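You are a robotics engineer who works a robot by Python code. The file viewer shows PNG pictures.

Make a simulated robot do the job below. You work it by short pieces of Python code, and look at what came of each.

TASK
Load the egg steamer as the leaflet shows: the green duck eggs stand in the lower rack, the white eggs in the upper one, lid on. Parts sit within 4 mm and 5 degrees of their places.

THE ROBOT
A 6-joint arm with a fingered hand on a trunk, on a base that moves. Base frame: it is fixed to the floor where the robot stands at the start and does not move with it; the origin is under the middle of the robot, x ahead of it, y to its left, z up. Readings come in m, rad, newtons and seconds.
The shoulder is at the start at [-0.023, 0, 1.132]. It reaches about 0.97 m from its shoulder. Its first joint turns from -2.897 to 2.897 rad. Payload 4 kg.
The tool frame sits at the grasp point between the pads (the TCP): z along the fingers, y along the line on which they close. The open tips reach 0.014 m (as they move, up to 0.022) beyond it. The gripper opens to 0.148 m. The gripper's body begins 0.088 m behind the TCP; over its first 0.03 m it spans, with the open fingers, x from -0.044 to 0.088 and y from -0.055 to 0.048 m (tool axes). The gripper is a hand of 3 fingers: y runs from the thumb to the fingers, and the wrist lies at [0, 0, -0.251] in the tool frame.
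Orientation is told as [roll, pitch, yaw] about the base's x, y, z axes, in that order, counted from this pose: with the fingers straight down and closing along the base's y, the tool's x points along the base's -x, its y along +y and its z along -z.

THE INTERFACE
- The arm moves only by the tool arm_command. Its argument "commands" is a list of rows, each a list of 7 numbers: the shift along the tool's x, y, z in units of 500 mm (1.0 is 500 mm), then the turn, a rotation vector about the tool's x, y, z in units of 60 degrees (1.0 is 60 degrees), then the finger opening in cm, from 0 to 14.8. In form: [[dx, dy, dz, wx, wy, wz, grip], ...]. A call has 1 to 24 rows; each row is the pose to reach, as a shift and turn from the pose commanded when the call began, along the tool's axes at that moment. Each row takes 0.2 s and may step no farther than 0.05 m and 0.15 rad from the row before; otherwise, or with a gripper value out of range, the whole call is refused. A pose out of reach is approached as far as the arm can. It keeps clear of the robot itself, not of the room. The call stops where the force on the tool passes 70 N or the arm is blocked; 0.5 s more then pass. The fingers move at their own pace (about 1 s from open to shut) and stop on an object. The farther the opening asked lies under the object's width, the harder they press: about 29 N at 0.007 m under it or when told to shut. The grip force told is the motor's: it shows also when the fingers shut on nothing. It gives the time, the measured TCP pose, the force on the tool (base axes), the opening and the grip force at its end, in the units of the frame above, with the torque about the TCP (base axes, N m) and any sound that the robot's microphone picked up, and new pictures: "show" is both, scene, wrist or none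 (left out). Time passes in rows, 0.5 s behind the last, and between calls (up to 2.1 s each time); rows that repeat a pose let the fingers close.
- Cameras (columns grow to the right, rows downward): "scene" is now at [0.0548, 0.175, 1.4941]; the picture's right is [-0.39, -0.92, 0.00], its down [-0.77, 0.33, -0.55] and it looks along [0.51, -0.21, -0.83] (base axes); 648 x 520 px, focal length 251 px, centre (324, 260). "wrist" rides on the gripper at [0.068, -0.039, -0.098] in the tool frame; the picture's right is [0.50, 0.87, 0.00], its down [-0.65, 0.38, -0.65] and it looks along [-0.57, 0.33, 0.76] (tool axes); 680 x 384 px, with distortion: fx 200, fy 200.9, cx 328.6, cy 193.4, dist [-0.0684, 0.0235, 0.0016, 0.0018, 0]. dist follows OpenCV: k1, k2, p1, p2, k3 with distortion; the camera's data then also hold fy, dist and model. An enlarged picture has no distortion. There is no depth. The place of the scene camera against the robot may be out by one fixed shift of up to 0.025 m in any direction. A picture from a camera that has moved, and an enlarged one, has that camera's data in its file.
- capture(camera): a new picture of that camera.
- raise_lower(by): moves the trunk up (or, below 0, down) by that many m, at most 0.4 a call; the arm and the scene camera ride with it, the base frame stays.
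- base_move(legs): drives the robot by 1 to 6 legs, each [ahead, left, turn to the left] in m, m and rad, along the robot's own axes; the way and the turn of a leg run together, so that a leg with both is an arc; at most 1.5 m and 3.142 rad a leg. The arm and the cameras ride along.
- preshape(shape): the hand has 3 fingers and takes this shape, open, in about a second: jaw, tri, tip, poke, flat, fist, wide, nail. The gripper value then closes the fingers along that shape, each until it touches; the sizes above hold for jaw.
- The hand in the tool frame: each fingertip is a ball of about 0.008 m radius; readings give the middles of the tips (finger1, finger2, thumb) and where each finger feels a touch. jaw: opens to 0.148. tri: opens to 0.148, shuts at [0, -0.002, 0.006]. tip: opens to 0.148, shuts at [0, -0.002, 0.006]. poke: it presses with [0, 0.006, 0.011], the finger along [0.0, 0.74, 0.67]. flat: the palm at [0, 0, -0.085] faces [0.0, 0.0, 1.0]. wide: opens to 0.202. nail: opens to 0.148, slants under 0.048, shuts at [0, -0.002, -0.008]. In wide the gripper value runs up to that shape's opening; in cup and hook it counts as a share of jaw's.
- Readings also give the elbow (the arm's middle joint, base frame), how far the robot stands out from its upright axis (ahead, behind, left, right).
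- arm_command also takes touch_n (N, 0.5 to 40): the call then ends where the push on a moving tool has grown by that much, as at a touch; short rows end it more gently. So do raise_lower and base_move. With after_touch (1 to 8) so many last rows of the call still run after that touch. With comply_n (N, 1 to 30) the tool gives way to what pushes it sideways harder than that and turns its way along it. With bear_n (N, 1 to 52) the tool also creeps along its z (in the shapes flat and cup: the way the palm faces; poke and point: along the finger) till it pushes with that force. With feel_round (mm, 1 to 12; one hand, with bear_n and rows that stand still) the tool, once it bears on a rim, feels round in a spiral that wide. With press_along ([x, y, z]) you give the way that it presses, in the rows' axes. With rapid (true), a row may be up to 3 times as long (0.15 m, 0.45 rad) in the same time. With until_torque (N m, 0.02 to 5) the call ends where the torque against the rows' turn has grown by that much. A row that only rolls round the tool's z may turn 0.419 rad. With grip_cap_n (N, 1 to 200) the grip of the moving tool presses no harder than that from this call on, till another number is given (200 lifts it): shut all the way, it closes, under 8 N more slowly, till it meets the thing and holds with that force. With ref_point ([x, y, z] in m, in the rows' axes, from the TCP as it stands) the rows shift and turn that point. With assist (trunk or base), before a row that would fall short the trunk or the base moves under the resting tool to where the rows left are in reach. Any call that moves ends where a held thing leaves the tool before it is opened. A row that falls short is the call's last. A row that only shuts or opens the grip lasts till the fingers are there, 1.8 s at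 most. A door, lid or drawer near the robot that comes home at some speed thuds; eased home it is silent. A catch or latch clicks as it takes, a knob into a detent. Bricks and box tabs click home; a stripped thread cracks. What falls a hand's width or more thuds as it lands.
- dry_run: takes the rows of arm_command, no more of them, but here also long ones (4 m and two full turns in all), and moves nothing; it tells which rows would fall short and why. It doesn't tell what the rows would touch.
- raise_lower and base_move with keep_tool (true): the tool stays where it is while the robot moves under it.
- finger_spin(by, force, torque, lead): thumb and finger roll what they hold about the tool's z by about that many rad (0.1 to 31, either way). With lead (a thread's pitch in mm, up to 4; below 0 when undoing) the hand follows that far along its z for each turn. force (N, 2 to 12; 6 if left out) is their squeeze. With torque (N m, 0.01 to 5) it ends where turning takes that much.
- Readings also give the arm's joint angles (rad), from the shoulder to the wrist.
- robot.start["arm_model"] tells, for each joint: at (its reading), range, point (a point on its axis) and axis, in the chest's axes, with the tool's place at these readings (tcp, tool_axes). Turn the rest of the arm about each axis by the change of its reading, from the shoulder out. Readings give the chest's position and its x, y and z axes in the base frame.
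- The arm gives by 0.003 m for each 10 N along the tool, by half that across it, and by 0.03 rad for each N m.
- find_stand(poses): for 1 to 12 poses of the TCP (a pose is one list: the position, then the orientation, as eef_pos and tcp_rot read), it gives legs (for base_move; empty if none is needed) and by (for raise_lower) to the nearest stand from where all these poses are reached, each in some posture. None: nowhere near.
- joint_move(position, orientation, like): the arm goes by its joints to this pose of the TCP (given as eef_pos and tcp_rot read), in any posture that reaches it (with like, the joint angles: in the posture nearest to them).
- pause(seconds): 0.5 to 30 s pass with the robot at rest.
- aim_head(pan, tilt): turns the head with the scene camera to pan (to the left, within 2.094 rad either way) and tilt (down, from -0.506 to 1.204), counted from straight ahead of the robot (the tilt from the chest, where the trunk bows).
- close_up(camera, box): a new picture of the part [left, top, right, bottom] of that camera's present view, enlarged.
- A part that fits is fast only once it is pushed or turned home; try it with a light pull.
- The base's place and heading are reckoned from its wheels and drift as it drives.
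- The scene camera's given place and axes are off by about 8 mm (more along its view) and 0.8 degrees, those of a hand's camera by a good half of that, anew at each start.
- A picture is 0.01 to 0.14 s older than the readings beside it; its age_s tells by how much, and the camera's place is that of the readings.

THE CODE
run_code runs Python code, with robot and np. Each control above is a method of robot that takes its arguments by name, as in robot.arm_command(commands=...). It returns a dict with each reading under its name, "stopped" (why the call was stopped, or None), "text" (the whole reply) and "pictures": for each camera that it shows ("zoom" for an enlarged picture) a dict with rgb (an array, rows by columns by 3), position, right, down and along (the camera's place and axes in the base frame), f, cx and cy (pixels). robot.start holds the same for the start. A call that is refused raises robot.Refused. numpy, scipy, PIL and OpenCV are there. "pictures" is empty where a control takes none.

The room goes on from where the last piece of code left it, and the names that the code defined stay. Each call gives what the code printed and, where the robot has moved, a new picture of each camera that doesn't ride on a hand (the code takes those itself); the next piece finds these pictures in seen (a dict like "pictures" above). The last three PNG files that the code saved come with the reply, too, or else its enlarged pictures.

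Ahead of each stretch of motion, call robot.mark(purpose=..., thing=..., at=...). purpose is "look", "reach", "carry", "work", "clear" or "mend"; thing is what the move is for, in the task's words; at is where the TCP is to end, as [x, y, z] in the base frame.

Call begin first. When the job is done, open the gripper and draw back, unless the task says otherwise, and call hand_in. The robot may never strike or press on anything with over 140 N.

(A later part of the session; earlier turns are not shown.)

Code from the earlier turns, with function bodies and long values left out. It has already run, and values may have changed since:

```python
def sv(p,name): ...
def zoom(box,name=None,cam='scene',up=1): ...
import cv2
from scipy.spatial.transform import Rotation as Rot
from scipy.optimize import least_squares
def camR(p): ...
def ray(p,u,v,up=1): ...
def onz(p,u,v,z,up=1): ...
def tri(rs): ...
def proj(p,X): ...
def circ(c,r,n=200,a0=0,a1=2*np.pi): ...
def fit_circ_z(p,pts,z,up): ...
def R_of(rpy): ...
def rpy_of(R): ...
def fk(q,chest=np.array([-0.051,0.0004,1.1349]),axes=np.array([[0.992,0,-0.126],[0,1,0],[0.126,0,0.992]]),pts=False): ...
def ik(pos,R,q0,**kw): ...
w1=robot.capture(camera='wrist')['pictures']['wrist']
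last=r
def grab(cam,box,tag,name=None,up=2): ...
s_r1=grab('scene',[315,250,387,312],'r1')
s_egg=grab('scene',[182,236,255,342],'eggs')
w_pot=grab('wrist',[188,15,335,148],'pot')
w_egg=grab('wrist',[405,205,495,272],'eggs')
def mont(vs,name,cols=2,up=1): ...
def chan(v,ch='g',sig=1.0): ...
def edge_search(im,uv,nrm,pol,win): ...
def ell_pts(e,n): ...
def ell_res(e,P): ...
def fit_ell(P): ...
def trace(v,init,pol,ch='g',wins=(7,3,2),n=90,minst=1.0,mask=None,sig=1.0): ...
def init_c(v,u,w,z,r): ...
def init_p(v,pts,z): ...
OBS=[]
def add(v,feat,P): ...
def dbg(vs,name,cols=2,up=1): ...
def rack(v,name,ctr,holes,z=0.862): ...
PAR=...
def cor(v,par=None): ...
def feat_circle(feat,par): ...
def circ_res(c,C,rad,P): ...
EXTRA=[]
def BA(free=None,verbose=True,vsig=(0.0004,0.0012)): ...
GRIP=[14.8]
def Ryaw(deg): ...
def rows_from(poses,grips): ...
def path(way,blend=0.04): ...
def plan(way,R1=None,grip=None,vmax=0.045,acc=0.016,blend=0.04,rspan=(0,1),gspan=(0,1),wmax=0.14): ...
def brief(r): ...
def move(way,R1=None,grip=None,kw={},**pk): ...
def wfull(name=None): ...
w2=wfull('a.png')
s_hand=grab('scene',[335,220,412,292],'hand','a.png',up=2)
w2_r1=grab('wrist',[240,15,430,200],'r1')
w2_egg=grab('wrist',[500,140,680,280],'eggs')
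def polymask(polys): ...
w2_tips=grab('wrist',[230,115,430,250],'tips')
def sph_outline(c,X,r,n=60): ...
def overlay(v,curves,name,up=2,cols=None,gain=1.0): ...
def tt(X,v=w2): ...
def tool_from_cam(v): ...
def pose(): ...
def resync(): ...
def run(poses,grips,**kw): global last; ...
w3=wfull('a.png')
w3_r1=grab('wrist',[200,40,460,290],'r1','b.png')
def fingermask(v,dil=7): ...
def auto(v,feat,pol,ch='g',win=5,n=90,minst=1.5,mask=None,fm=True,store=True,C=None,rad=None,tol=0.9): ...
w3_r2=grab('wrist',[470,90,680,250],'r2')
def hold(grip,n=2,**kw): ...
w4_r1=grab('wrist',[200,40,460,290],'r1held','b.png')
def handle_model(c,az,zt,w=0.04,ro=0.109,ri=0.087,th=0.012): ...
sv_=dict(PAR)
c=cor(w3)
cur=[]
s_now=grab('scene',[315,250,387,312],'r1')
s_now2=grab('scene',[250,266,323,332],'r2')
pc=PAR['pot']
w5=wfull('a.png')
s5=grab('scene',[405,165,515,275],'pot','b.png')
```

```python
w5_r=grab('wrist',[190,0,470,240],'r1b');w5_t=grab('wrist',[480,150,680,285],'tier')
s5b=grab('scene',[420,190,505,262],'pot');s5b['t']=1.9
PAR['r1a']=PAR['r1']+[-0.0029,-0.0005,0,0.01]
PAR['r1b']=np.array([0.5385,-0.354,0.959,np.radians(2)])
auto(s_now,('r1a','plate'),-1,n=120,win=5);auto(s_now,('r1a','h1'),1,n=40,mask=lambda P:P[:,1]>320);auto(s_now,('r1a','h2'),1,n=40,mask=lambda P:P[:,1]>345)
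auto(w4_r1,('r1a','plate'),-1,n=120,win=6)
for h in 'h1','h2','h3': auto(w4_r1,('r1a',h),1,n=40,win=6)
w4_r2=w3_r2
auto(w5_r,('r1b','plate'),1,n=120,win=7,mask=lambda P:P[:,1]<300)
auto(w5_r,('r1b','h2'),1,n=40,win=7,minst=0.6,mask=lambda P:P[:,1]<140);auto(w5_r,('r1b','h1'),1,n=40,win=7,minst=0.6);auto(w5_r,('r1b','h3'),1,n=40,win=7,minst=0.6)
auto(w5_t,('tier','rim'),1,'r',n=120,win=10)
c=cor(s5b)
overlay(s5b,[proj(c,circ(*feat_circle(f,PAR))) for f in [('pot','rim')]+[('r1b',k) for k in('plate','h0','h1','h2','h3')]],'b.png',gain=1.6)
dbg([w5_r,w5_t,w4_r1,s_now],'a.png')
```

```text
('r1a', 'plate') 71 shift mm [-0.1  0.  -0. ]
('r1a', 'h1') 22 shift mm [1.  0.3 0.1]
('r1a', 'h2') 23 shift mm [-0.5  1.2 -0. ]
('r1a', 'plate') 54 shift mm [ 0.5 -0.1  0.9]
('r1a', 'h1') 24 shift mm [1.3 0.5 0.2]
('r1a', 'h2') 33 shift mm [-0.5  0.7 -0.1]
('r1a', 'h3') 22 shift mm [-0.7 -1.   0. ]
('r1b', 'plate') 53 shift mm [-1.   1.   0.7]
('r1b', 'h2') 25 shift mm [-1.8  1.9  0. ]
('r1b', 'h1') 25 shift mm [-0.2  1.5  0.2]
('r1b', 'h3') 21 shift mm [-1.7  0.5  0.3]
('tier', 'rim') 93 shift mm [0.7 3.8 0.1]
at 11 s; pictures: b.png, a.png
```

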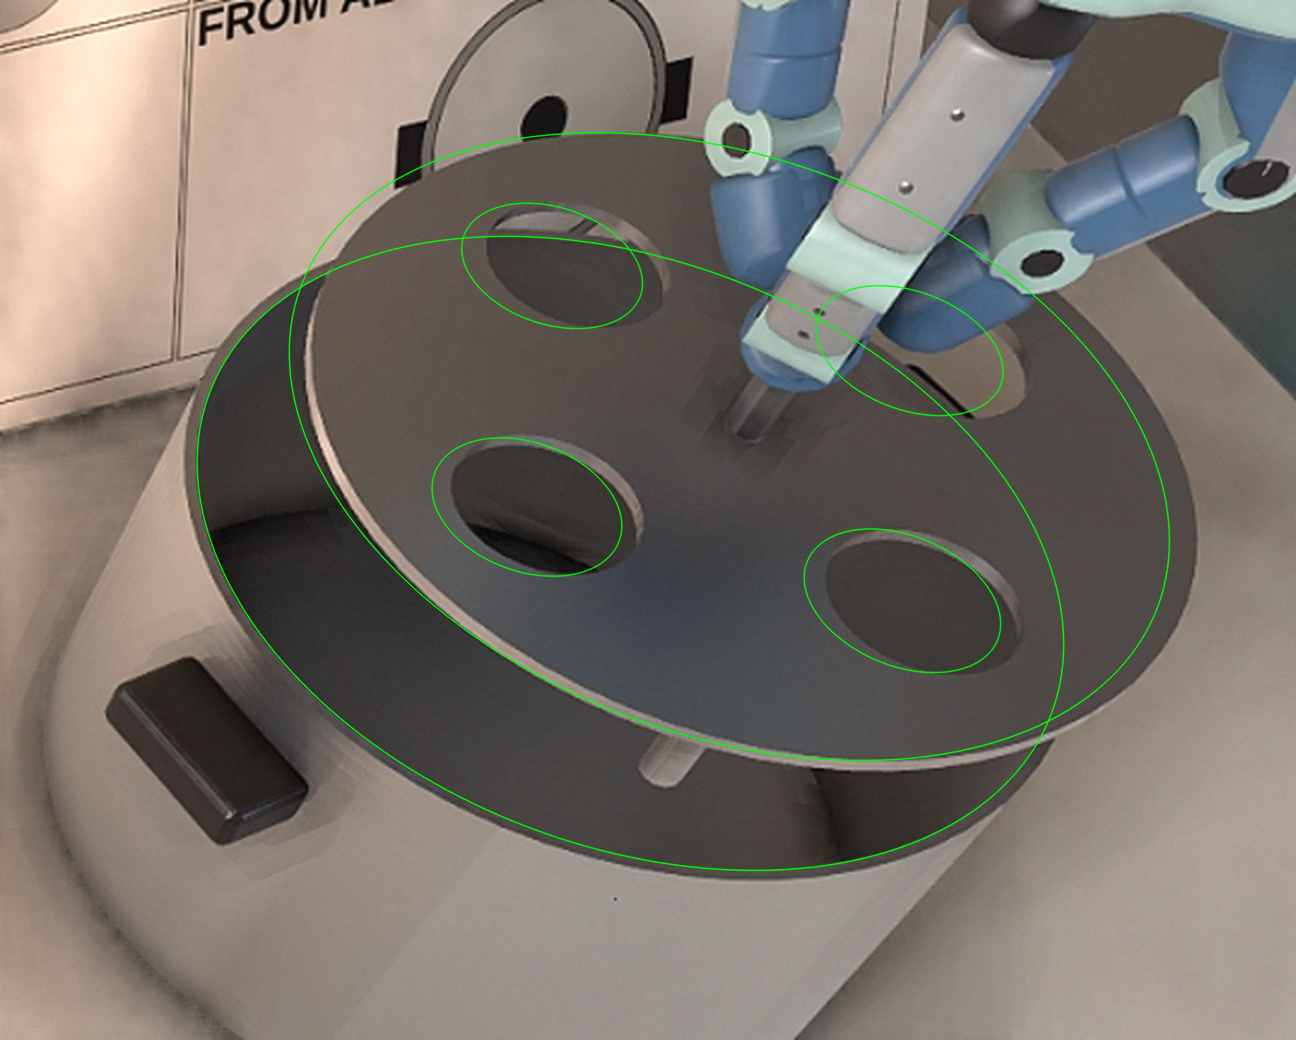

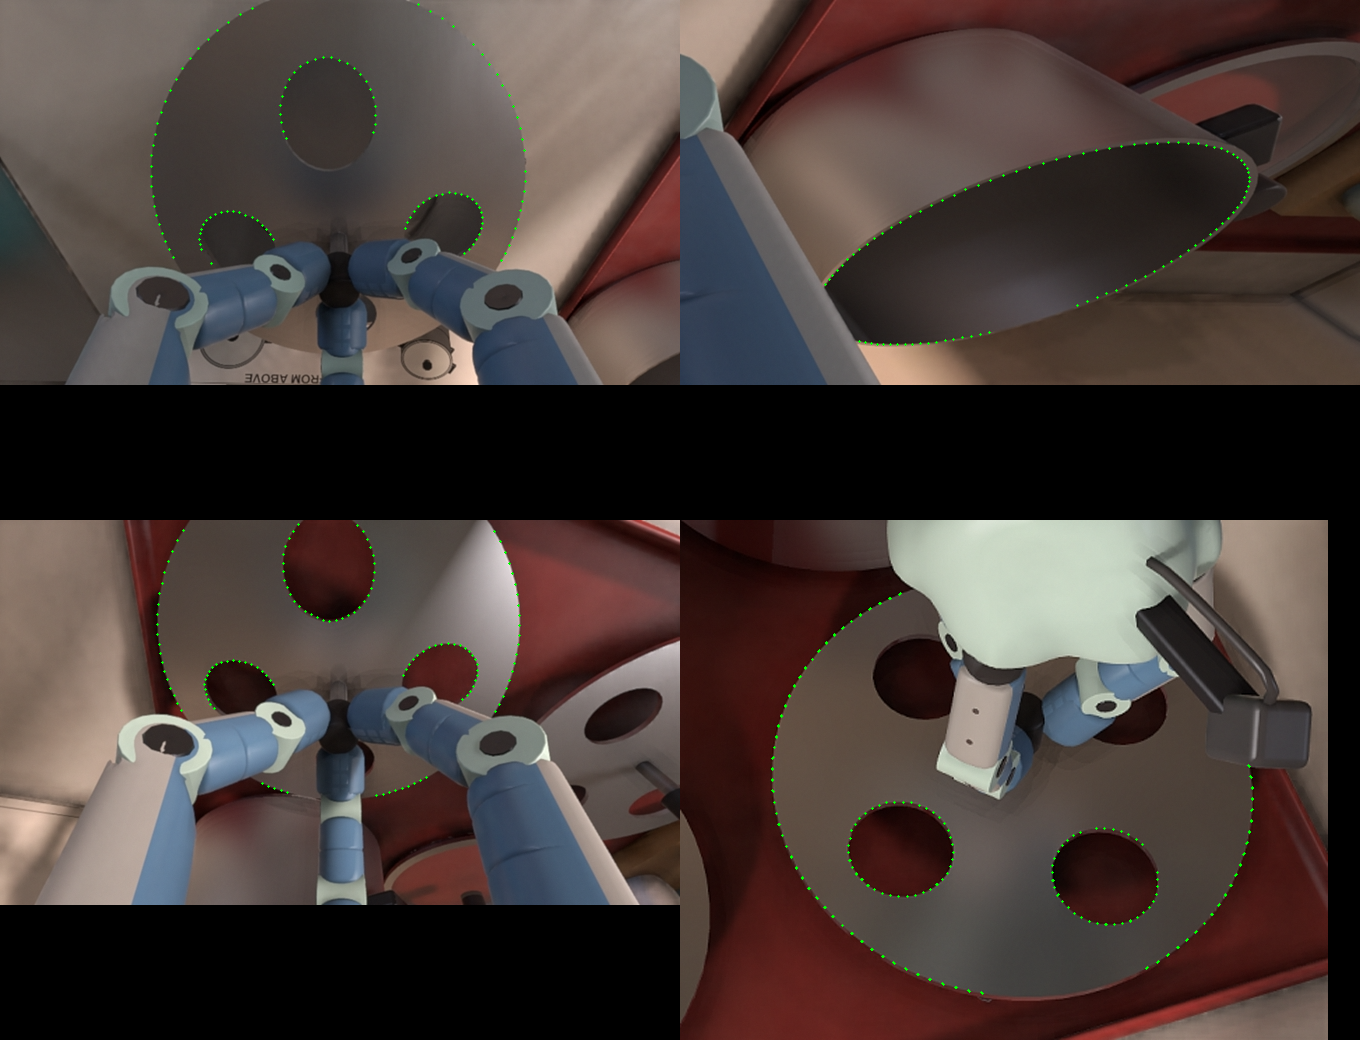

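```python
OBS[:]=[o for o in OBS if not(o[0] is s_now and o[1][1]!='plate')]
C0=PAR['r1b'].copy()
PAR['r1b']=C0+[-0.003,-0.005,0.001,0]
auto(s5b,('r1b','plate'),1,'l',n=160,win=6,minst=0.8,mask=lambda P:((P[:,0]>540)&(P[:,1]<340))|((P[:,1]<125)&(P[:,0]<340))|((P[:,1]>150)&(P[:,0]<560)&(P[:,1]>P[:,0]*0.6)))
auto(s5b,('r1b','h1'),1,'l',n=50,win=6,minst=0.5,mask=lambda P:(P[:,1]-253)>0.5*(P[:,0]-273))
auto(s5b,('r1b','h2'),1,'l',n=50,win=6,minst=0.5,mask=lambda P:(P[:,1]-300)>0.5*(P[:,0]-460))
auto(s5b,('r1b','h0'),1,'l',n=50,win=6,minst=0.5,mask=lambda P:(P[:,1]-132)>0.5*(P[:,0]-288))
auto(s5b,('pot','rim'),1,'r',n=120,win=3,minst=0.8,mask=lambda P:(P[:,0]<145)|(P[:,1]>385)|((P[:,0]<280)&(P[:,1]>330)))
dbg([s5b],'a.png',cols=1,up=2)
BA(vsig=(0.0015,0.004),verbose=2)
print(PAR['r1b'][:3]-PAR['pot'],np.degrees(PAR['r1b'][3]))
```

```text
('r1b', 'plate') 110 shift mm [0.6 1.5 0.2]
('r1b', 'h1') 24 shift mm [1.4 2.  0.1]
('r1b', 'h2') 25 shift mm [0.5 2.4 0.1]
('r1b', 'h0') 25 shift mm [0.6 0.9 0.2]
('pot', 'rim') 59 shift mm [ 0.1  0.3 -0.1]
wt [0.0004 0.0015 0.0056] +- [0.0012 0.0014 0.0034]
wr [-0.0012 -0.0001  0.0065] +- [0.002  0.0031 0.0036]
st [-0.0084  0.0066 -0.0068] +- [0.0026 0.002  0.0043]
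sr [ 0.0001 -0.0028 -0.0003] +- [0.0039 0.0044 0.0049]
pot [ 0.5442 -0.3517  0.9221] +- [0.0024 0.0018 0.0031]
tier [ 0.7323 -0.0116  0.9246] +- [0.0024 0.0012 0.003 ]
lid [0.7523 0.1812 0.8407] +- [0.0026 0.0016 0.0031]
r1 [0.5426 0.0068 0.853  0.2529] +- [0.0021 0.0009 0.0031 0.004 ]
r2 [0.561  0.1999 0.8536 0.951 ] +- [0.0023 0.0014 0.0031 0.004 ]
dims [0.0859 0.0831 0.0491 0.0178 0.0898] +- [0.0004 0.0004 0.0002 0.0001 0.0004]
vs_1.9 [-0.0001  0.0001  0.      0.0002 -0.0001  0.0001] +- [0.0015 0.0015 0.0015 0.0039 0.0038 0.0039]
vw_1.9 [ 0.0013  0.001  -0.0009  0.0024 -0.0022  0.0014] +- [0.0012 0.0014 0.0012 0.002  0.002  0.0021]
vw_4.6 [-0.0005 -0.0008  0.0004  0.0012  0.0001 -0.0013] +- [0.0009 0.0009 0.0007 0.002  0.0021 0.0021]
k1 [0.5428 0.0069 0.8951] +- [0.0021 0.001  0.0031]
vw_6.1 [-0.0006  0.0008  0.0003  0.0003  0.0001 -0.0002] +- [0.0009 0.001  0.0008 0.002  0.002  0.0022]
r1a [0.5396 0.0063 0.853  0.2425] +- [0.0021 0.0009 0.0031 0.006 ]
r1b [ 0.5372 -0.3546  0.9602  0.0206] +- [0.0024 0.0018 0.003  0.0041]
vw_7.6 [ 0.0003  0.0008 -0.0005 -0.0026  0.0026  0.0003] +- [0.0009 0.001  0.0009 0.0027 0.0029 0.004 ]
vw_10.9 [-0.0003 -0.0014  0.0003  0.0003 -0.0002 -0.0013] +- [0.0012 0.0016 0.0008 0.0021 0.0022 0.0022]
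cost 166.6505997937463 [0.3, 0.25, 0.17, 0.37, 0.25, 0.97, 0.29, 0.42, 0.29, 0.23, 0.29, 1.62, 0.19, 0.33, 0.32, 0.27, 0.18, 0.17, 0.21, 0.3, 0.98, 0.28, 0.26, 0.24, 0.38, 0.27, 0.55, 1.09, 0.09, 0.36, 0.22, 0.15, 0.26, 0.42, 0.2, 0.27, 0.31, 0.16, 0.27, 0.2, 0.1, 0.69, 0.23, 0.31, 0.46, 0.12, 0.27, 0.22, 0.47, 0.29, 0.21, 0.33, 0.21, 0.33, 0.53, 0.09]
[-0.0071 -0.0029  0.038 ] 1.1778793405627634
at 11 s; pictures: a.png
```

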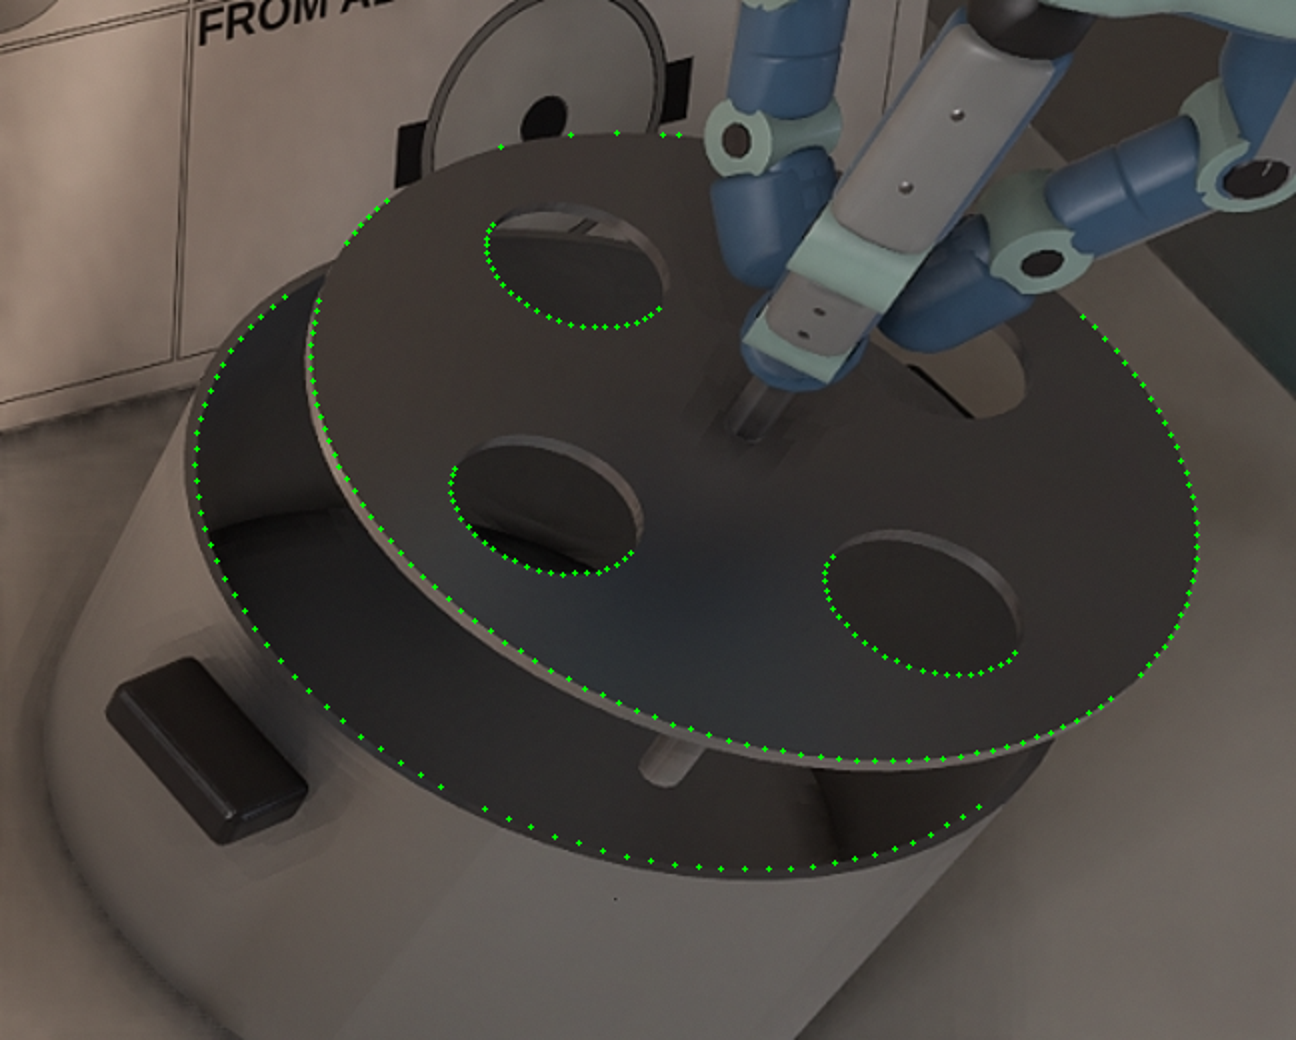

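```python
def tool_cor(v,p=None):
    p=p or PAR;key='vw_%.1f'%v['t'];d=p.get(key,np.zeros(6))
    o={'position':np.array(v['position'])+d[:3]};R=Rot.from_rotvec(d[3:]).as_matrix()@camR(v)
    o.update(right=R[:,0],down=R[:,1],along=R[:,2]);return tool_from_cam(o)
def onaxis(v,n):
    def f(p):
        t,R=tool_cor(v,p);return (R.T@(p[n][:3]-t))[:2]/0.0006
    return f
EXTRA+= [onaxis(w4_r1,'r1a'),onaxis(w5_r,'r1b')]
BA(vsig=(0.0015,0.004),verbose=2)
d=PAR['pot']-PAR['r1b'][:3];print(d,np.degrees(PAR['r1b'][3]))
for n,a,b in [('near a',(150,337),(523,275)),('near b',(91,274),(500,326)),('far a',(555,169),(165,90)),('far b',(494,110),(161,155))]:
    print(n,onz(cor(w_pot),*b,PAR['pot'][2]-0.016))
```

```text
wt [-0.0005  0.0018  0.0109] +- [0.0006 0.0014 0.0019]
wr [-0.0016  0.      0.0061] +- [0.002  0.0031 0.0036]
st [-0.0098  0.0063 -0.0023] +- [0.0024 0.0019 0.0035]
sr [ 0.0001 -0.003  -0.0006] +- [0.0039 0.0044 0.005 ]
pot [ 0.5477 -0.3518  0.9182] +- [0.0013 0.0012 0.0022]
tier [ 0.7358 -0.0114  0.9206] +- [0.0013 0.0011 0.0022]
lid [0.7558 0.1815 0.8366] +- [0.0018 0.0015 0.0023]
r1 [0.5459 0.0069 0.849  0.2533] +- [0.001  0.0007 0.0022 0.0041]
r2 [0.5643 0.2002 0.8496 0.9514] +- [0.0016 0.0012 0.0022 0.0041]
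dims [0.0859 0.0832 0.0491 0.0178 0.0899] +- [0.0003 0.0003 0.0002 0.0001 0.0003]
vs_1.9 [-0.      0.0001 -0.      0.0002 -0.0001  0.0001] +- [0.0015 0.0015 0.0015 0.0039 0.0038 0.0039]
vw_1.9 [ 0.0011 -0.0002 -0.0007  0.0023 -0.0018  0.0014] +- [0.001  0.0009 0.001  0.002  0.002  0.0021]
vw_4.6 [-0.0009 -0.0005  0.0004  0.0013  0.0005 -0.0013] +- [0.0009 0.0007 0.0007 0.002  0.0021 0.0021]
k1 [0.5462 0.007  0.8911] +- [0.0011 0.0008 0.0023]
vw_6.1 [-0.001   0.0011  0.0002  0.0003  0.0005 -0.0001] +- [0.0009 0.0008 0.0008 0.002  0.002  0.0022]
r1a [0.543  0.0064 0.8489 0.2431] +- [0.001  0.0007 0.0023 0.0061]
r1b [ 0.5407 -0.3547  0.9562  0.021 ] +- [0.0013 0.0012 0.0022 0.0041]
vw_7.6 [-0.0001  0.0011 -0.0006 -0.0025  0.0031  0.0005] +- [0.0009 0.0008 0.0009 0.0027 0.003  0.004 ]
vw_10.9 [-0.0004 -0.0005  0.0003  0.0005  0.0002 -0.0012] +- [0.0012 0.0011 0.0008 0.002  0.0022 0.0021]
cost 168.33164269220873 [0.3, 0.25, 0.17, 0.36, 0.25, 0.97, 0.29, 0.42, 0.29, 0.23, 0.29, 1.62, 0.19, 0.33, 0.33, 0.27, 0.17, 0.17, 0.21, 0.3, 0.98, 0.28, 0.26, 0.24, 0.38, 0.27, 0.55, 1.09, 0.09, 0.36, 0.22, 0.15, 0.26, 0.42, 0.2, 0.27, 0.31, 0.16, 0.27, 0.2, 0.1, 0.69, 0.23, 0.31, 0.45, 0.12, 0.27, 0.22, 0.47, 0.29, 0.21, 0.32, 0.21, 0.33, 0.53, 0.09]
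[ 0.0071  0.0029 -0.038 ] 1.2026002782951601
near a [ 0.5249 -0.2492  0.9022]
near b [ 0.5622 -0.2464  0.9022]
far a [ 0.5364 -0.4598  0.9022]
far b [ 0.5692 -0.4585  0.9022]
at 11 s; pictures: none, as the robot has not moved
```

```python
p,R=pose();t=p+[d[0],d[1],-0.031]
move([t+[0,0,0.012],t],Ryaw(-32),0.0,blend=0.01,acc=0.008)
def held_rack(name,guess,box=[415,195,503,268]):
    s=grab('scene',box,name);s['t']=1.9
    w=grab('wrist',[190,0,470,240],name);PAR[name]=np.array(guess);return s,w
s6,w6=held_rack('r1c',PAR['r1b']+[d[0],d[1],-0.031,0.017])
c=cor(s6);cw=cor(w6)
overlay(s6,[proj(c,circ(*feat_circle(f,PAR))) for f in [('pot','rim')]+[('r1c',k) for k in('plate','h0','h1','h2','h3')]],'a.png',gain=1.6)
overlay(w6,[proj(cw,circ(*feat_circle(f,PAR))) for f in [('pot','rim')]+[('r1c',k) for k in('h0','h1','h2','h3')]],'b.png',gain=1.4)
```

```text
{'t': 12.2, 'stopped': None, 'eef_pos': [0.5483, -0.3521, 0.9667], 'tcp_rot': [-0.001, 0.002, -0.565], 'force': [0.1, -0.3, -0.5], 'torque': [0.01, 0.02, 0.02], 'opening': 0.0133, 'gripper_force': 20.2, 'fingertips': [[0.0107, 0.0056, 0.0045], [-0.0111, 0.0073, 0.0053], [0.0005, -0.0127, 0.0048]]}
['touch: [[0.0064, 0.004, 0.0045], [-0.0066, 0.0034, 0.0053], [0.0001, -0.0079, 0.005]]', 'joint angles: [0.812, 0.536, 0.0, 1.653, 0.119, 0.873, -1.888]', "joints allow a turn about the tool's z of: [4.887, -1.047]", 'chest position: [0.1426, 0.0312, 1.136]']
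cmd [ 0.5496 -0.3506  0.967 ] cam-tcp [ 0.5479 -0.3518  0.9668] [  0.0106   0.1626 -32.5253]
at 12 s; pictures: scene, a.png, b.png
```

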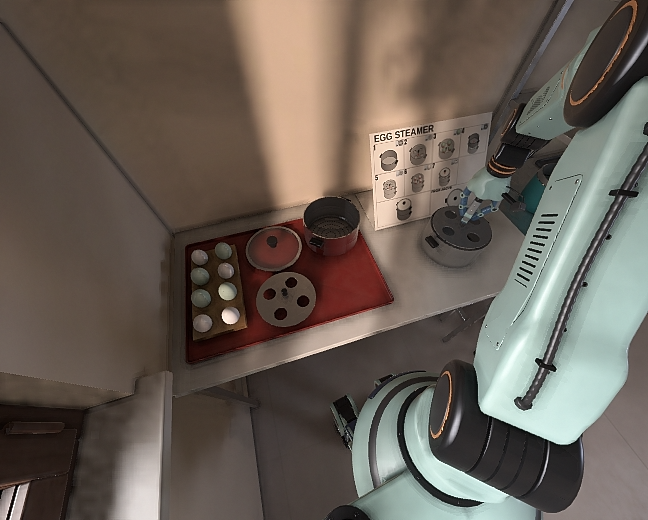

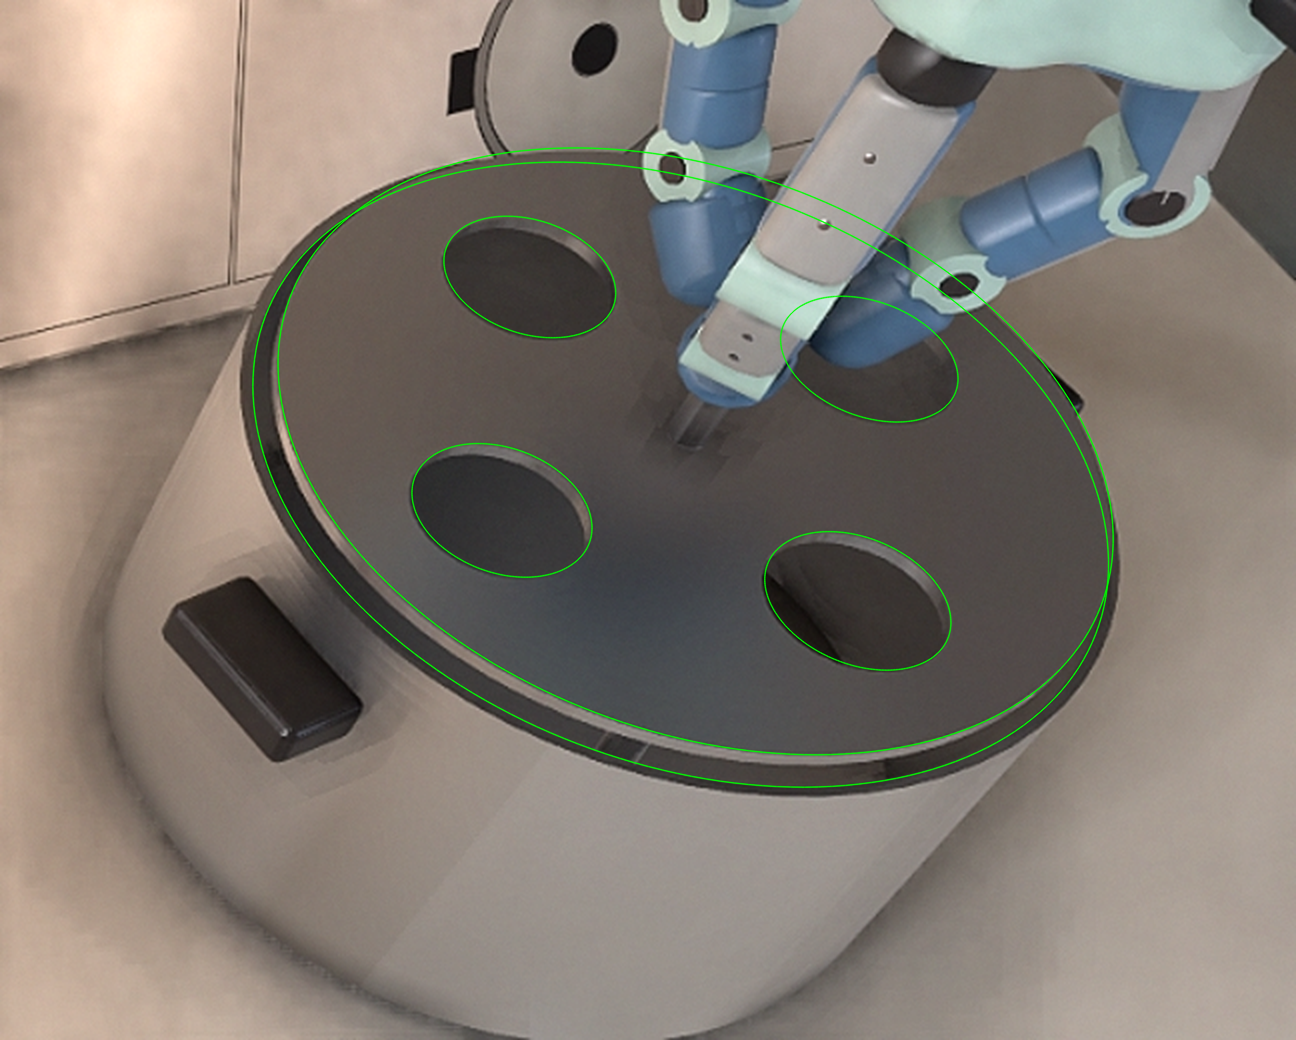

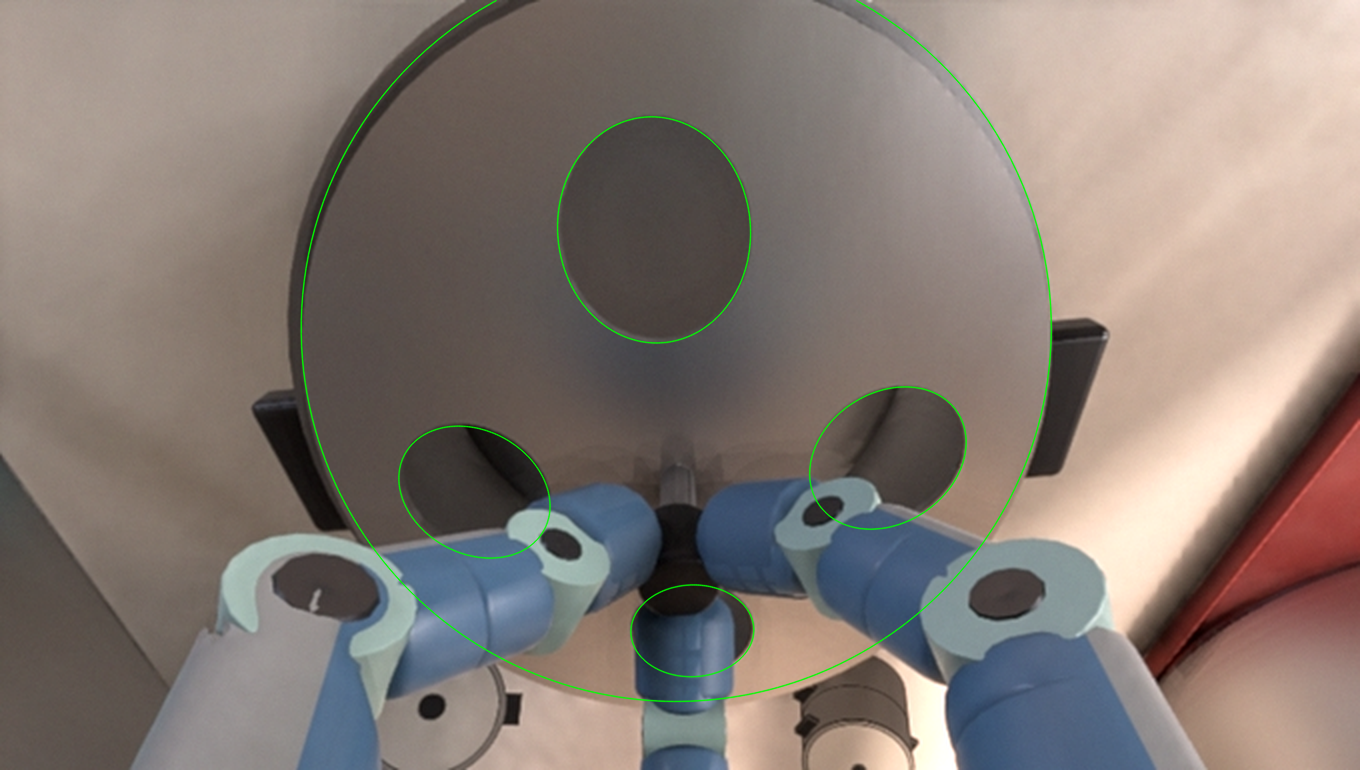

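```python
cw=cor(w6);A=onz(cw,253,408,PAR['pot'][2]-0.016,2);B=onz(cw,1108,335,PAR['pot'][2]-0.016,2);print(A,B,np.degrees(np.arctan2(B[1]-A[1],B[0]-A[0])))
p,R=pose()
move([[p[0],p[1],0.900]],None,0.0,acc=0.008,vmax=0.018)
def down(dz,touch=2.5,step=0.005,**kw):
    p,R=pose();n=int(np.ceil(dz/step));return run([(p-[0,0,dz*(i+1)/n],R) for i in range(n)],[GRIP[0]]*n,touch_n=touch,**kw)
if abs(last['force'][2])<3: down(0.018,3,0.003)
w7=wfull('a.png')
```

```text
[ 0.5337 -0.4601  0.9022] [ 0.5267 -0.2474  0.9022] 91.87373689680427
{'t': 13.8, 'stopped': None, 'eef_pos': [0.5479, -0.3526, 0.9013], 'tcp_rot': [0.0, 0.004, -0.567], 'force': [-0.1, -0.7, -0.7], 'torque': [-0.02, 0.0, 0.02], 'opening': 0.0132, 'gripper_force': 20.6, 'fingertips': [[0.0098, 0.0072, 0.0055], [-0.0111, 0.0073, 0.0053], [0.0005, -0.0127, 0.0048]]}
['touch: [[0.006, 0.004, 0.0052], [-0.0074, 0.0045, 0.0044], [-0.0002, -0.0079, 0.0048]]', 'joint angles: [0.801, 0.644, 0.0, 1.684, 0.134, 0.733, -1.902]', "joints allow a turn about the tool's z of: [4.887, -1.047]", 'chest position: [0.1426, 0.0312, 1.136]']
cmd [ 0.5496 -0.3506  0.9   ] cam-tcp [ 0.5475 -0.3508  0.9001] [  0.0352   0.2342 -32.4444]
{'t': 15.1, 'stopped': "stopped in row 4: the force on the tool changed by as much as was asked; the commanded pose now lies on the row's line, as far along as the tool got", 'eef_pos': [0.5484, -0.3525, 0.896], 'tcp_rot': [0.0, 0.002, -0.566], 'force': [0.7, -0.8, 0.8], 'torque': [0.04, 0.02, 0.01], 'opening': 0.0133, 'gripper_force': 20.0, 'fingertips': [[0.0098, 0.0072, 0.0055], [-0.0111, 0.0073, 0.0053], [0.0005, -0.0127, 0.0048]]}
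['touch: [[0.0065, 0.0036, 0.0041], [-0.0068, 0.0042, 0.0053], [0.0, -0.0081, 0.0045]]', 'joint angles: [0.801, 0.656, 0.0, 1.684, 0.138, 0.721, -1.904]', "joints allow a turn about the tool's z of: [4.887, -1.047]", 'chest position: [0.1425, 0.0313, 1.136]', "stopped in row 4: the force on the tool changed by as much as was asked; the commanded pose now lies on the row's line, as far along as the tool got"]
cmd [ 0.5477 -0.3519  0.8946] cam-tcp [ 0.5469 -0.3513  0.8932] [ -0.0523   0.1696 -32.4656]
at 15 s; pictures: scene, a.png
```

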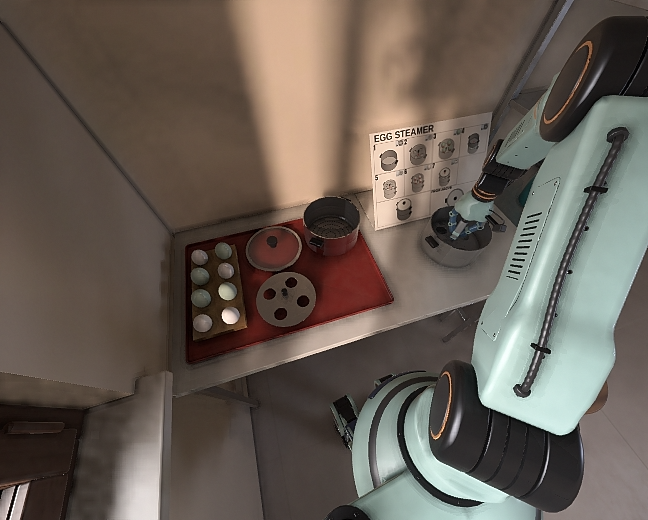

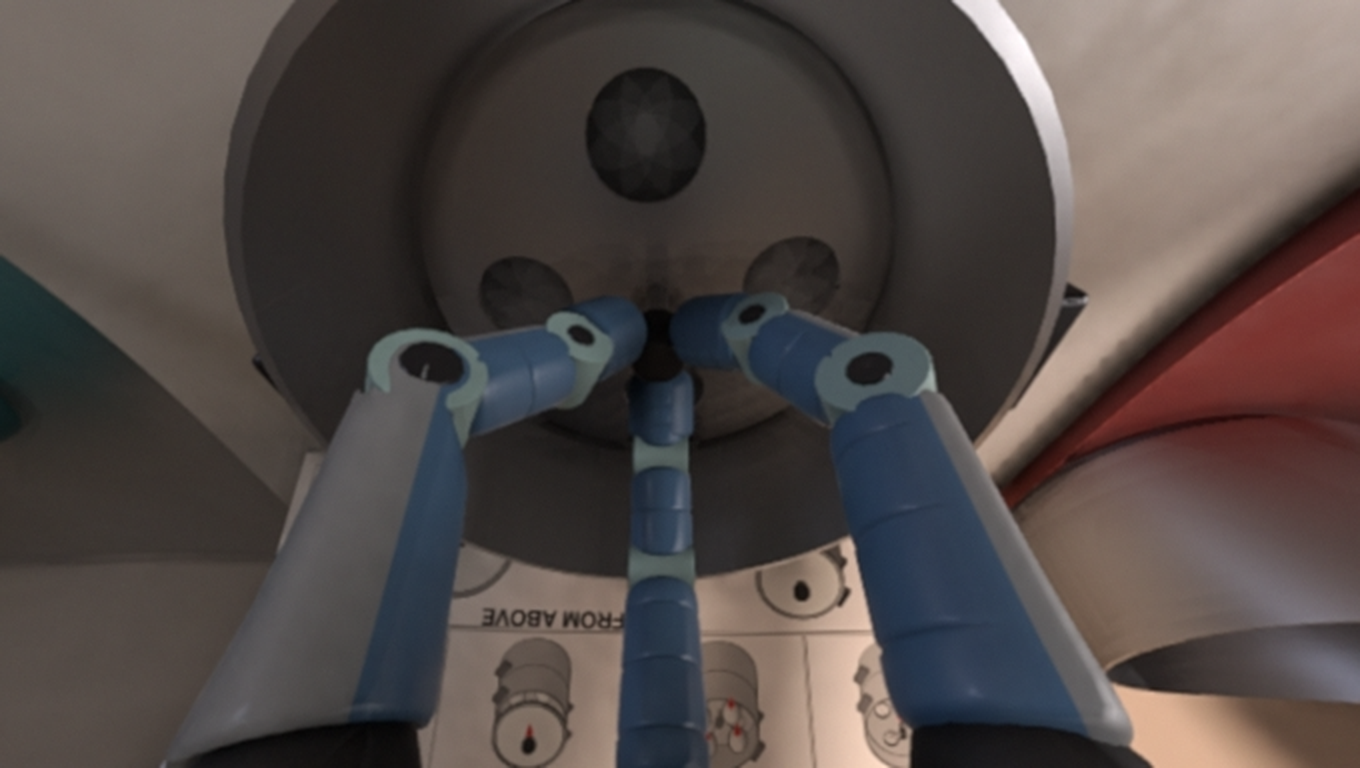

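```python
def intool(v,X):
    t,R=tool_cor(v);return R.T@(X-t)
def toolray(v,u,w,up=1):
    o,d=ray(cor(v),u,w,up);t,R=tool_cor(v);return R.T@(o-t),R.T@d
def rz(X,phi):
    e=np.array([np.cos(np.radians(phi)),np.sin(np.radians(phi))]);return np.array([X[:2]@e,X[:2]@[-e[1],e[0]],X[2]])
# stereo, grip on knob (t=12.2) and opening 0.0455
for n,phi,a,b in [('thumb mid',-90,(326,587),(1155,208)),('thumb dist',-90,(562,544),(959,285))]:
    X,e=tri([ray(cor(w6),*a,2),ray(cor(s6),*b,2)]);print(n,rz(intool(w6,X),phi),e)
for n,phi,a,b in [('thumb dist',-90,(513,308),(711,558)),('f1 mid',30,(944,349),(409,711)),('f1 dist',30,(806,289),(415,755))]:
    X,e=tri([ray(cor(w2),*a,2),ray(cor(s_hand),*b,2)]);print(n,rz(intool(w2,X),phi),e)
def onplane(v,u,w,phi,off,up=2):
    o,d=toolray(v,u,w,up);n=np.array([-np.sin(np.radians(phi)),np.cos(np.radians(phi)),0]);X=o+d*(off-o@n)/(d@n);return rz(X,phi)
w1['cam']='wrist';w1['t']=1.9
for nm,v,pts in [('open',w1,[(258,342),(313,222),(1069,339),(1002,217)]),('45',w2,[(338,347),(513,308),(944,349),(806,289)]),('33',w3,[(381,351),(543,317),(920,354),(786,297)]),('13',w5,[(431,363),(580,334),(868,367),(751,313)])]:
    print(nm,'thumb',onplane(v,*pts[0],-90,0.011),onplane(v,*pts[1],-90,0.0105),'f1',onplane(v,*pts[2],30,-0.011),onplane(v,*pts[3],30,-0.0105))
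print(toolray(w2,660,400,2)[0])
```

```text
thumb mid [ 0.0473  0.0088 -0.04  ] [0.0, 0.0]
thumb dist [ 0.0247  0.0085 -0.0151] [0.0002, 0.0002]
thumb dist [ 0.0405  0.0061 -0.0122] [0.0002, 0.0002]
f1 mid [ 0.0553 -0.0086 -0.0421] [0.0, 0.0]
f1 dist [ 0.0429 -0.008  -0.01  ] [0.0001, 0.0001]
open thumb [ 0.0658  0.011  -0.0495] [ 0.0772  0.0105 -0.0195] f1 [ 0.0661 -0.011  -0.0502] [ 0.077  -0.0105 -0.0193]
45 thumb [ 0.0584  0.011  -0.0457] [ 0.0401  0.0105 -0.0189] f1 [ 0.0544 -0.011  -0.0443] [ 0.0425 -0.0105 -0.0138]
33 thumb [ 0.0537  0.011  -0.0435] [ 0.0339  0.0105 -0.0175] f1 [ 0.0514 -0.011  -0.0435] [ 0.0382 -0.0105 -0.0134]
13 thumb [ 0.0469  0.011  -0.0421] [ 0.0254  0.0105 -0.0177] f1 [ 0.0443 -0.011  -0.0421] [ 0.0301 -0.0105 -0.0132]
[ 0.0604 -0.035  -0.0904]
at 15 s; pictures: none, as the robot has not moved
```

```python
def ellipsoid_outline(c,C,a,cz,axis=None,n=72):
    A=np.diag([a,a,cz]) if axis is None else (a*np.eye(3)+(cz-a)*np.outer(axis,axis))
    o=np.linalg.solve(A,c['position']-C);D=np.linalg.norm(o);d=o/D
    e1=np.cross(d,[0.3,0.5,0.1]);e1/=np.linalg.norm(e1);e2=np.cross(d,e1);t=np.linspace(0,2*np.pi,n+1)
    U=d/D+np.sqrt(1-1/D**2)*(np.outer(np.cos(t),e1)+np.outer(np.sin(t),e2));return proj(c,C+U@A.T)
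def egg_res(c,C,a,cz,P,axis=None):
    Ai=np.diag([1/a,1/a,1/cz]) if axis is None else (np.eye(3)/a+(1/cz-1/a)*np.outer(axis,axis))
    R=np.array([c['right'],c['down'],c['along']]).T;o=Ai@(c['position']-C)
    def g(P):
        D=np.c_[(P[:,0]-c['cx'])/c['f'],(P[:,1]-c['cy'])/c['f'],np.ones(len(P))]@R.T@Ai.T;D/=np.linalg.norm(D,axis=1)[:,None]
        return np.linalg.norm(np.cross(D,o),axis=1)-1
    g0=g(P);return g0/np.hypot(g(P+[1,0])-g0,g(P+[0,1])-g0)
def egg_trace(v,C,a,cz,win=6,mask=None,fm=False,ch='b',pol=-1,minst=1.0,axis=None,shift=None):
    c=cor(v);uv=ellipsoid_outline(c,C,a,cz,axis)[:-1]
    if shift is not None: uv=uv-uv.mean(0)+shift
    m=mask
    if fm:
        a_=cv2.GaussianBlur(v['rgb'],(5,5),0).astype(int);FM=cv2.dilate((a_[...,2]-a_[...,0]>22).astype(np.uint8),np.ones((15,15),np.uint8))>0;H,W=FM.shape
        m=lambda P:(~FM[np.clip(P[:,1].astype(int),0,H-1),np.clip(P[:,0].astype(int),0,W-1)])&(mask(P) if mask else True)
    P,e=trace(v,uv,pol,ch,wins=(win,3,2),n=72,minst=minst,mask=m);v.setdefault('dbg',[]).append(P);return P
EGG={};EOBS={}
sc={'W_nr':(1063,389),'W_nl':(926,428),'G_2r':(1049,271),'G_2l':(918,305),'W_3r':(1040,170),'G_3l':(913,198),'G_4r':(1028,72),'W_4l':(912,104)}
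for k,(u,w) in sc.items():
    g=k[0]=='G';C=onz(cor(s_egg),u-680,w,0.866 if g else 0.863);EGG[k]=np.r_[C,(0.024 if g else 0.022),(0.032 if g else 0.029)]
    EOBS[k]=[(s_egg,egg_trace(s_egg,C,*EGG[k][3:]))]
for k,v,sh in [('G_2r',w_egg,(435,146)),('W_3r',w_egg,(318,202)),('G_4r',w_egg,(220,263)),('W_nr',w2_egg,(356,138))]:
    EOBS[k].append((v,egg_trace(v,EGG[k][:3],*EGG[k][3:],shift=sh,win=7)))
for k in EGG:
    if len(EOBS[k])>1:
        s=least_squares(lambda x:np.concatenate([egg_res(cor(v),x[:3],x[3],x[4],P) for v,P in EOBS[k]]),EGG[k],loss='soft_l1',x_scale=0.001);EGG[k]=s.x;print(k,s.x,np.sqrt(np.mean(s.fun**2)))
dbg([s_egg,w_egg,w2_egg],'a.png')
```

```text
W_nr [0.5676 0.3515 0.8579 0.0214 0.0287] 0.3430183723711681
G_2r [0.6389 0.3444 0.8623 0.0229 0.0314] 0.4641795574215325
W_3r [0.7106 0.3374 0.8587 0.0214 0.0283] 0.3191901070049544
G_4r [0.7821 0.3304 0.8627 0.0229 0.0313] 0.38914162009733516
at 15 s; pictures: a.png
```

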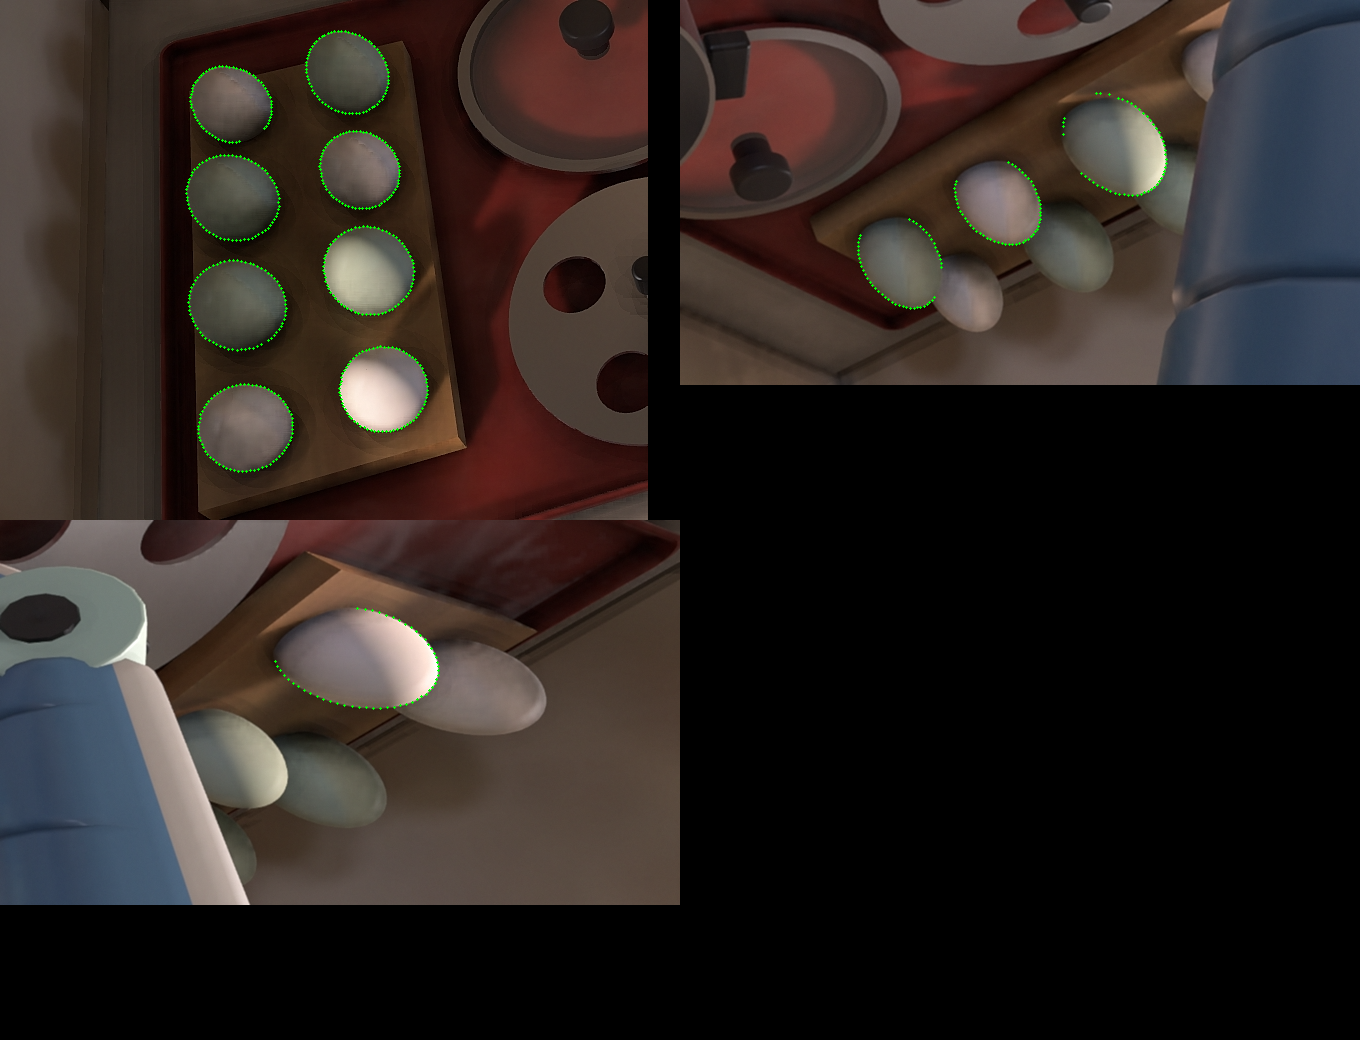

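```python
FT={'f':(np.array([0.0125,0.022,0.028,0.04,0.082,0.11]),np.array([[0.045,-0.040,0.030,-0.0095],[0.052,-0.0415,0.0383,-0.0097],[0.0553,-0.042,0.043,-0.010],[0.061,-0.044,0.052,-0.011],[0.066,-0.048,0.077,-0.016],[0.077,-0.056,0.099,-0.03]])),
    't':(np.array([0.0127,0.0232,0.0307,0.04,0.082,0.11]),np.array([[0.0473,-0.040,0.025,-0.0145],[0.054,-0.0415,0.034,-0.0143],[0.059,-0.0436,0.040,-0.0155],[0.063,-0.045,0.048,-0.0155],[0.066,-0.048,0.077,-0.016],[0.077,-0.056,0.099,-0.03]]))}
def finger_spheres(kind,phi,rho):
    r,T=FT[kind];m=[np.interp(rho,r,T[:,j]) for j in range(4)]
    e=np.array([np.cos(np.radians(phi)),np.sin(np.radians(phi)),0]);ez=np.array([0,0,1.])
    J=[0.040*e-0.088*ez,m[0]*e+m[1]*ez,m[2]*e+m[3]*ez,rho*e+0.005*ez];rad=[0.010,0.010,0.008,0.0075]
    J[3]=J[3]+(J[2]-J[3])/np.linalg.norm(J[2]-J[3])*0.002
    P=[];Rr=[]
    for i in range(3):
        for t in np.linspace(0,1,7)[(0 if i==0 else 1):]: P.append(J[i]*(1-t)+J[i+1]*t);Rr.append(rad[i]*(1-t)+rad[i+1]*t if t in(0,1) else min(rad[i],rad[i+1]))
    return np.array(P),np.array(Rr)
FING=[('f',30),('f',150),('t',-90)]
def hand_spheres(rhos):
    S=[finger_spheres(k,phi,r) for (k,phi),r in zip(FING,rhos)];return np.concatenate([s[0] for s in S]),np.concatenate([s[1] for s in S])
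t,R=tool_cor(w6);P,Rr=hand_spheres([0.012,0.0133,0.0127])
overlay(s6,[sph_outline(cor(s6),t+R@x,r) for x,r in zip(P,Rr)],'a.png')
t,R=tool_cor(w2_tips);P,Rr=hand_spheres([0.028,0.0278,0.0307])
overlay(w2_tips,[sph_outline(cor(w2_tips),t+R@x,r) for x,r in zip(P,Rr) if x[2]>-0.05],'b.png')
overlay(s_hand,[sph_outline(cor(s_hand),t+R@x,r) for x,r in zip(P,Rr) if x[2]>-0.05],'c.png')
```

```text
at 15 s; pictures: a.png, b.png, c.png
```

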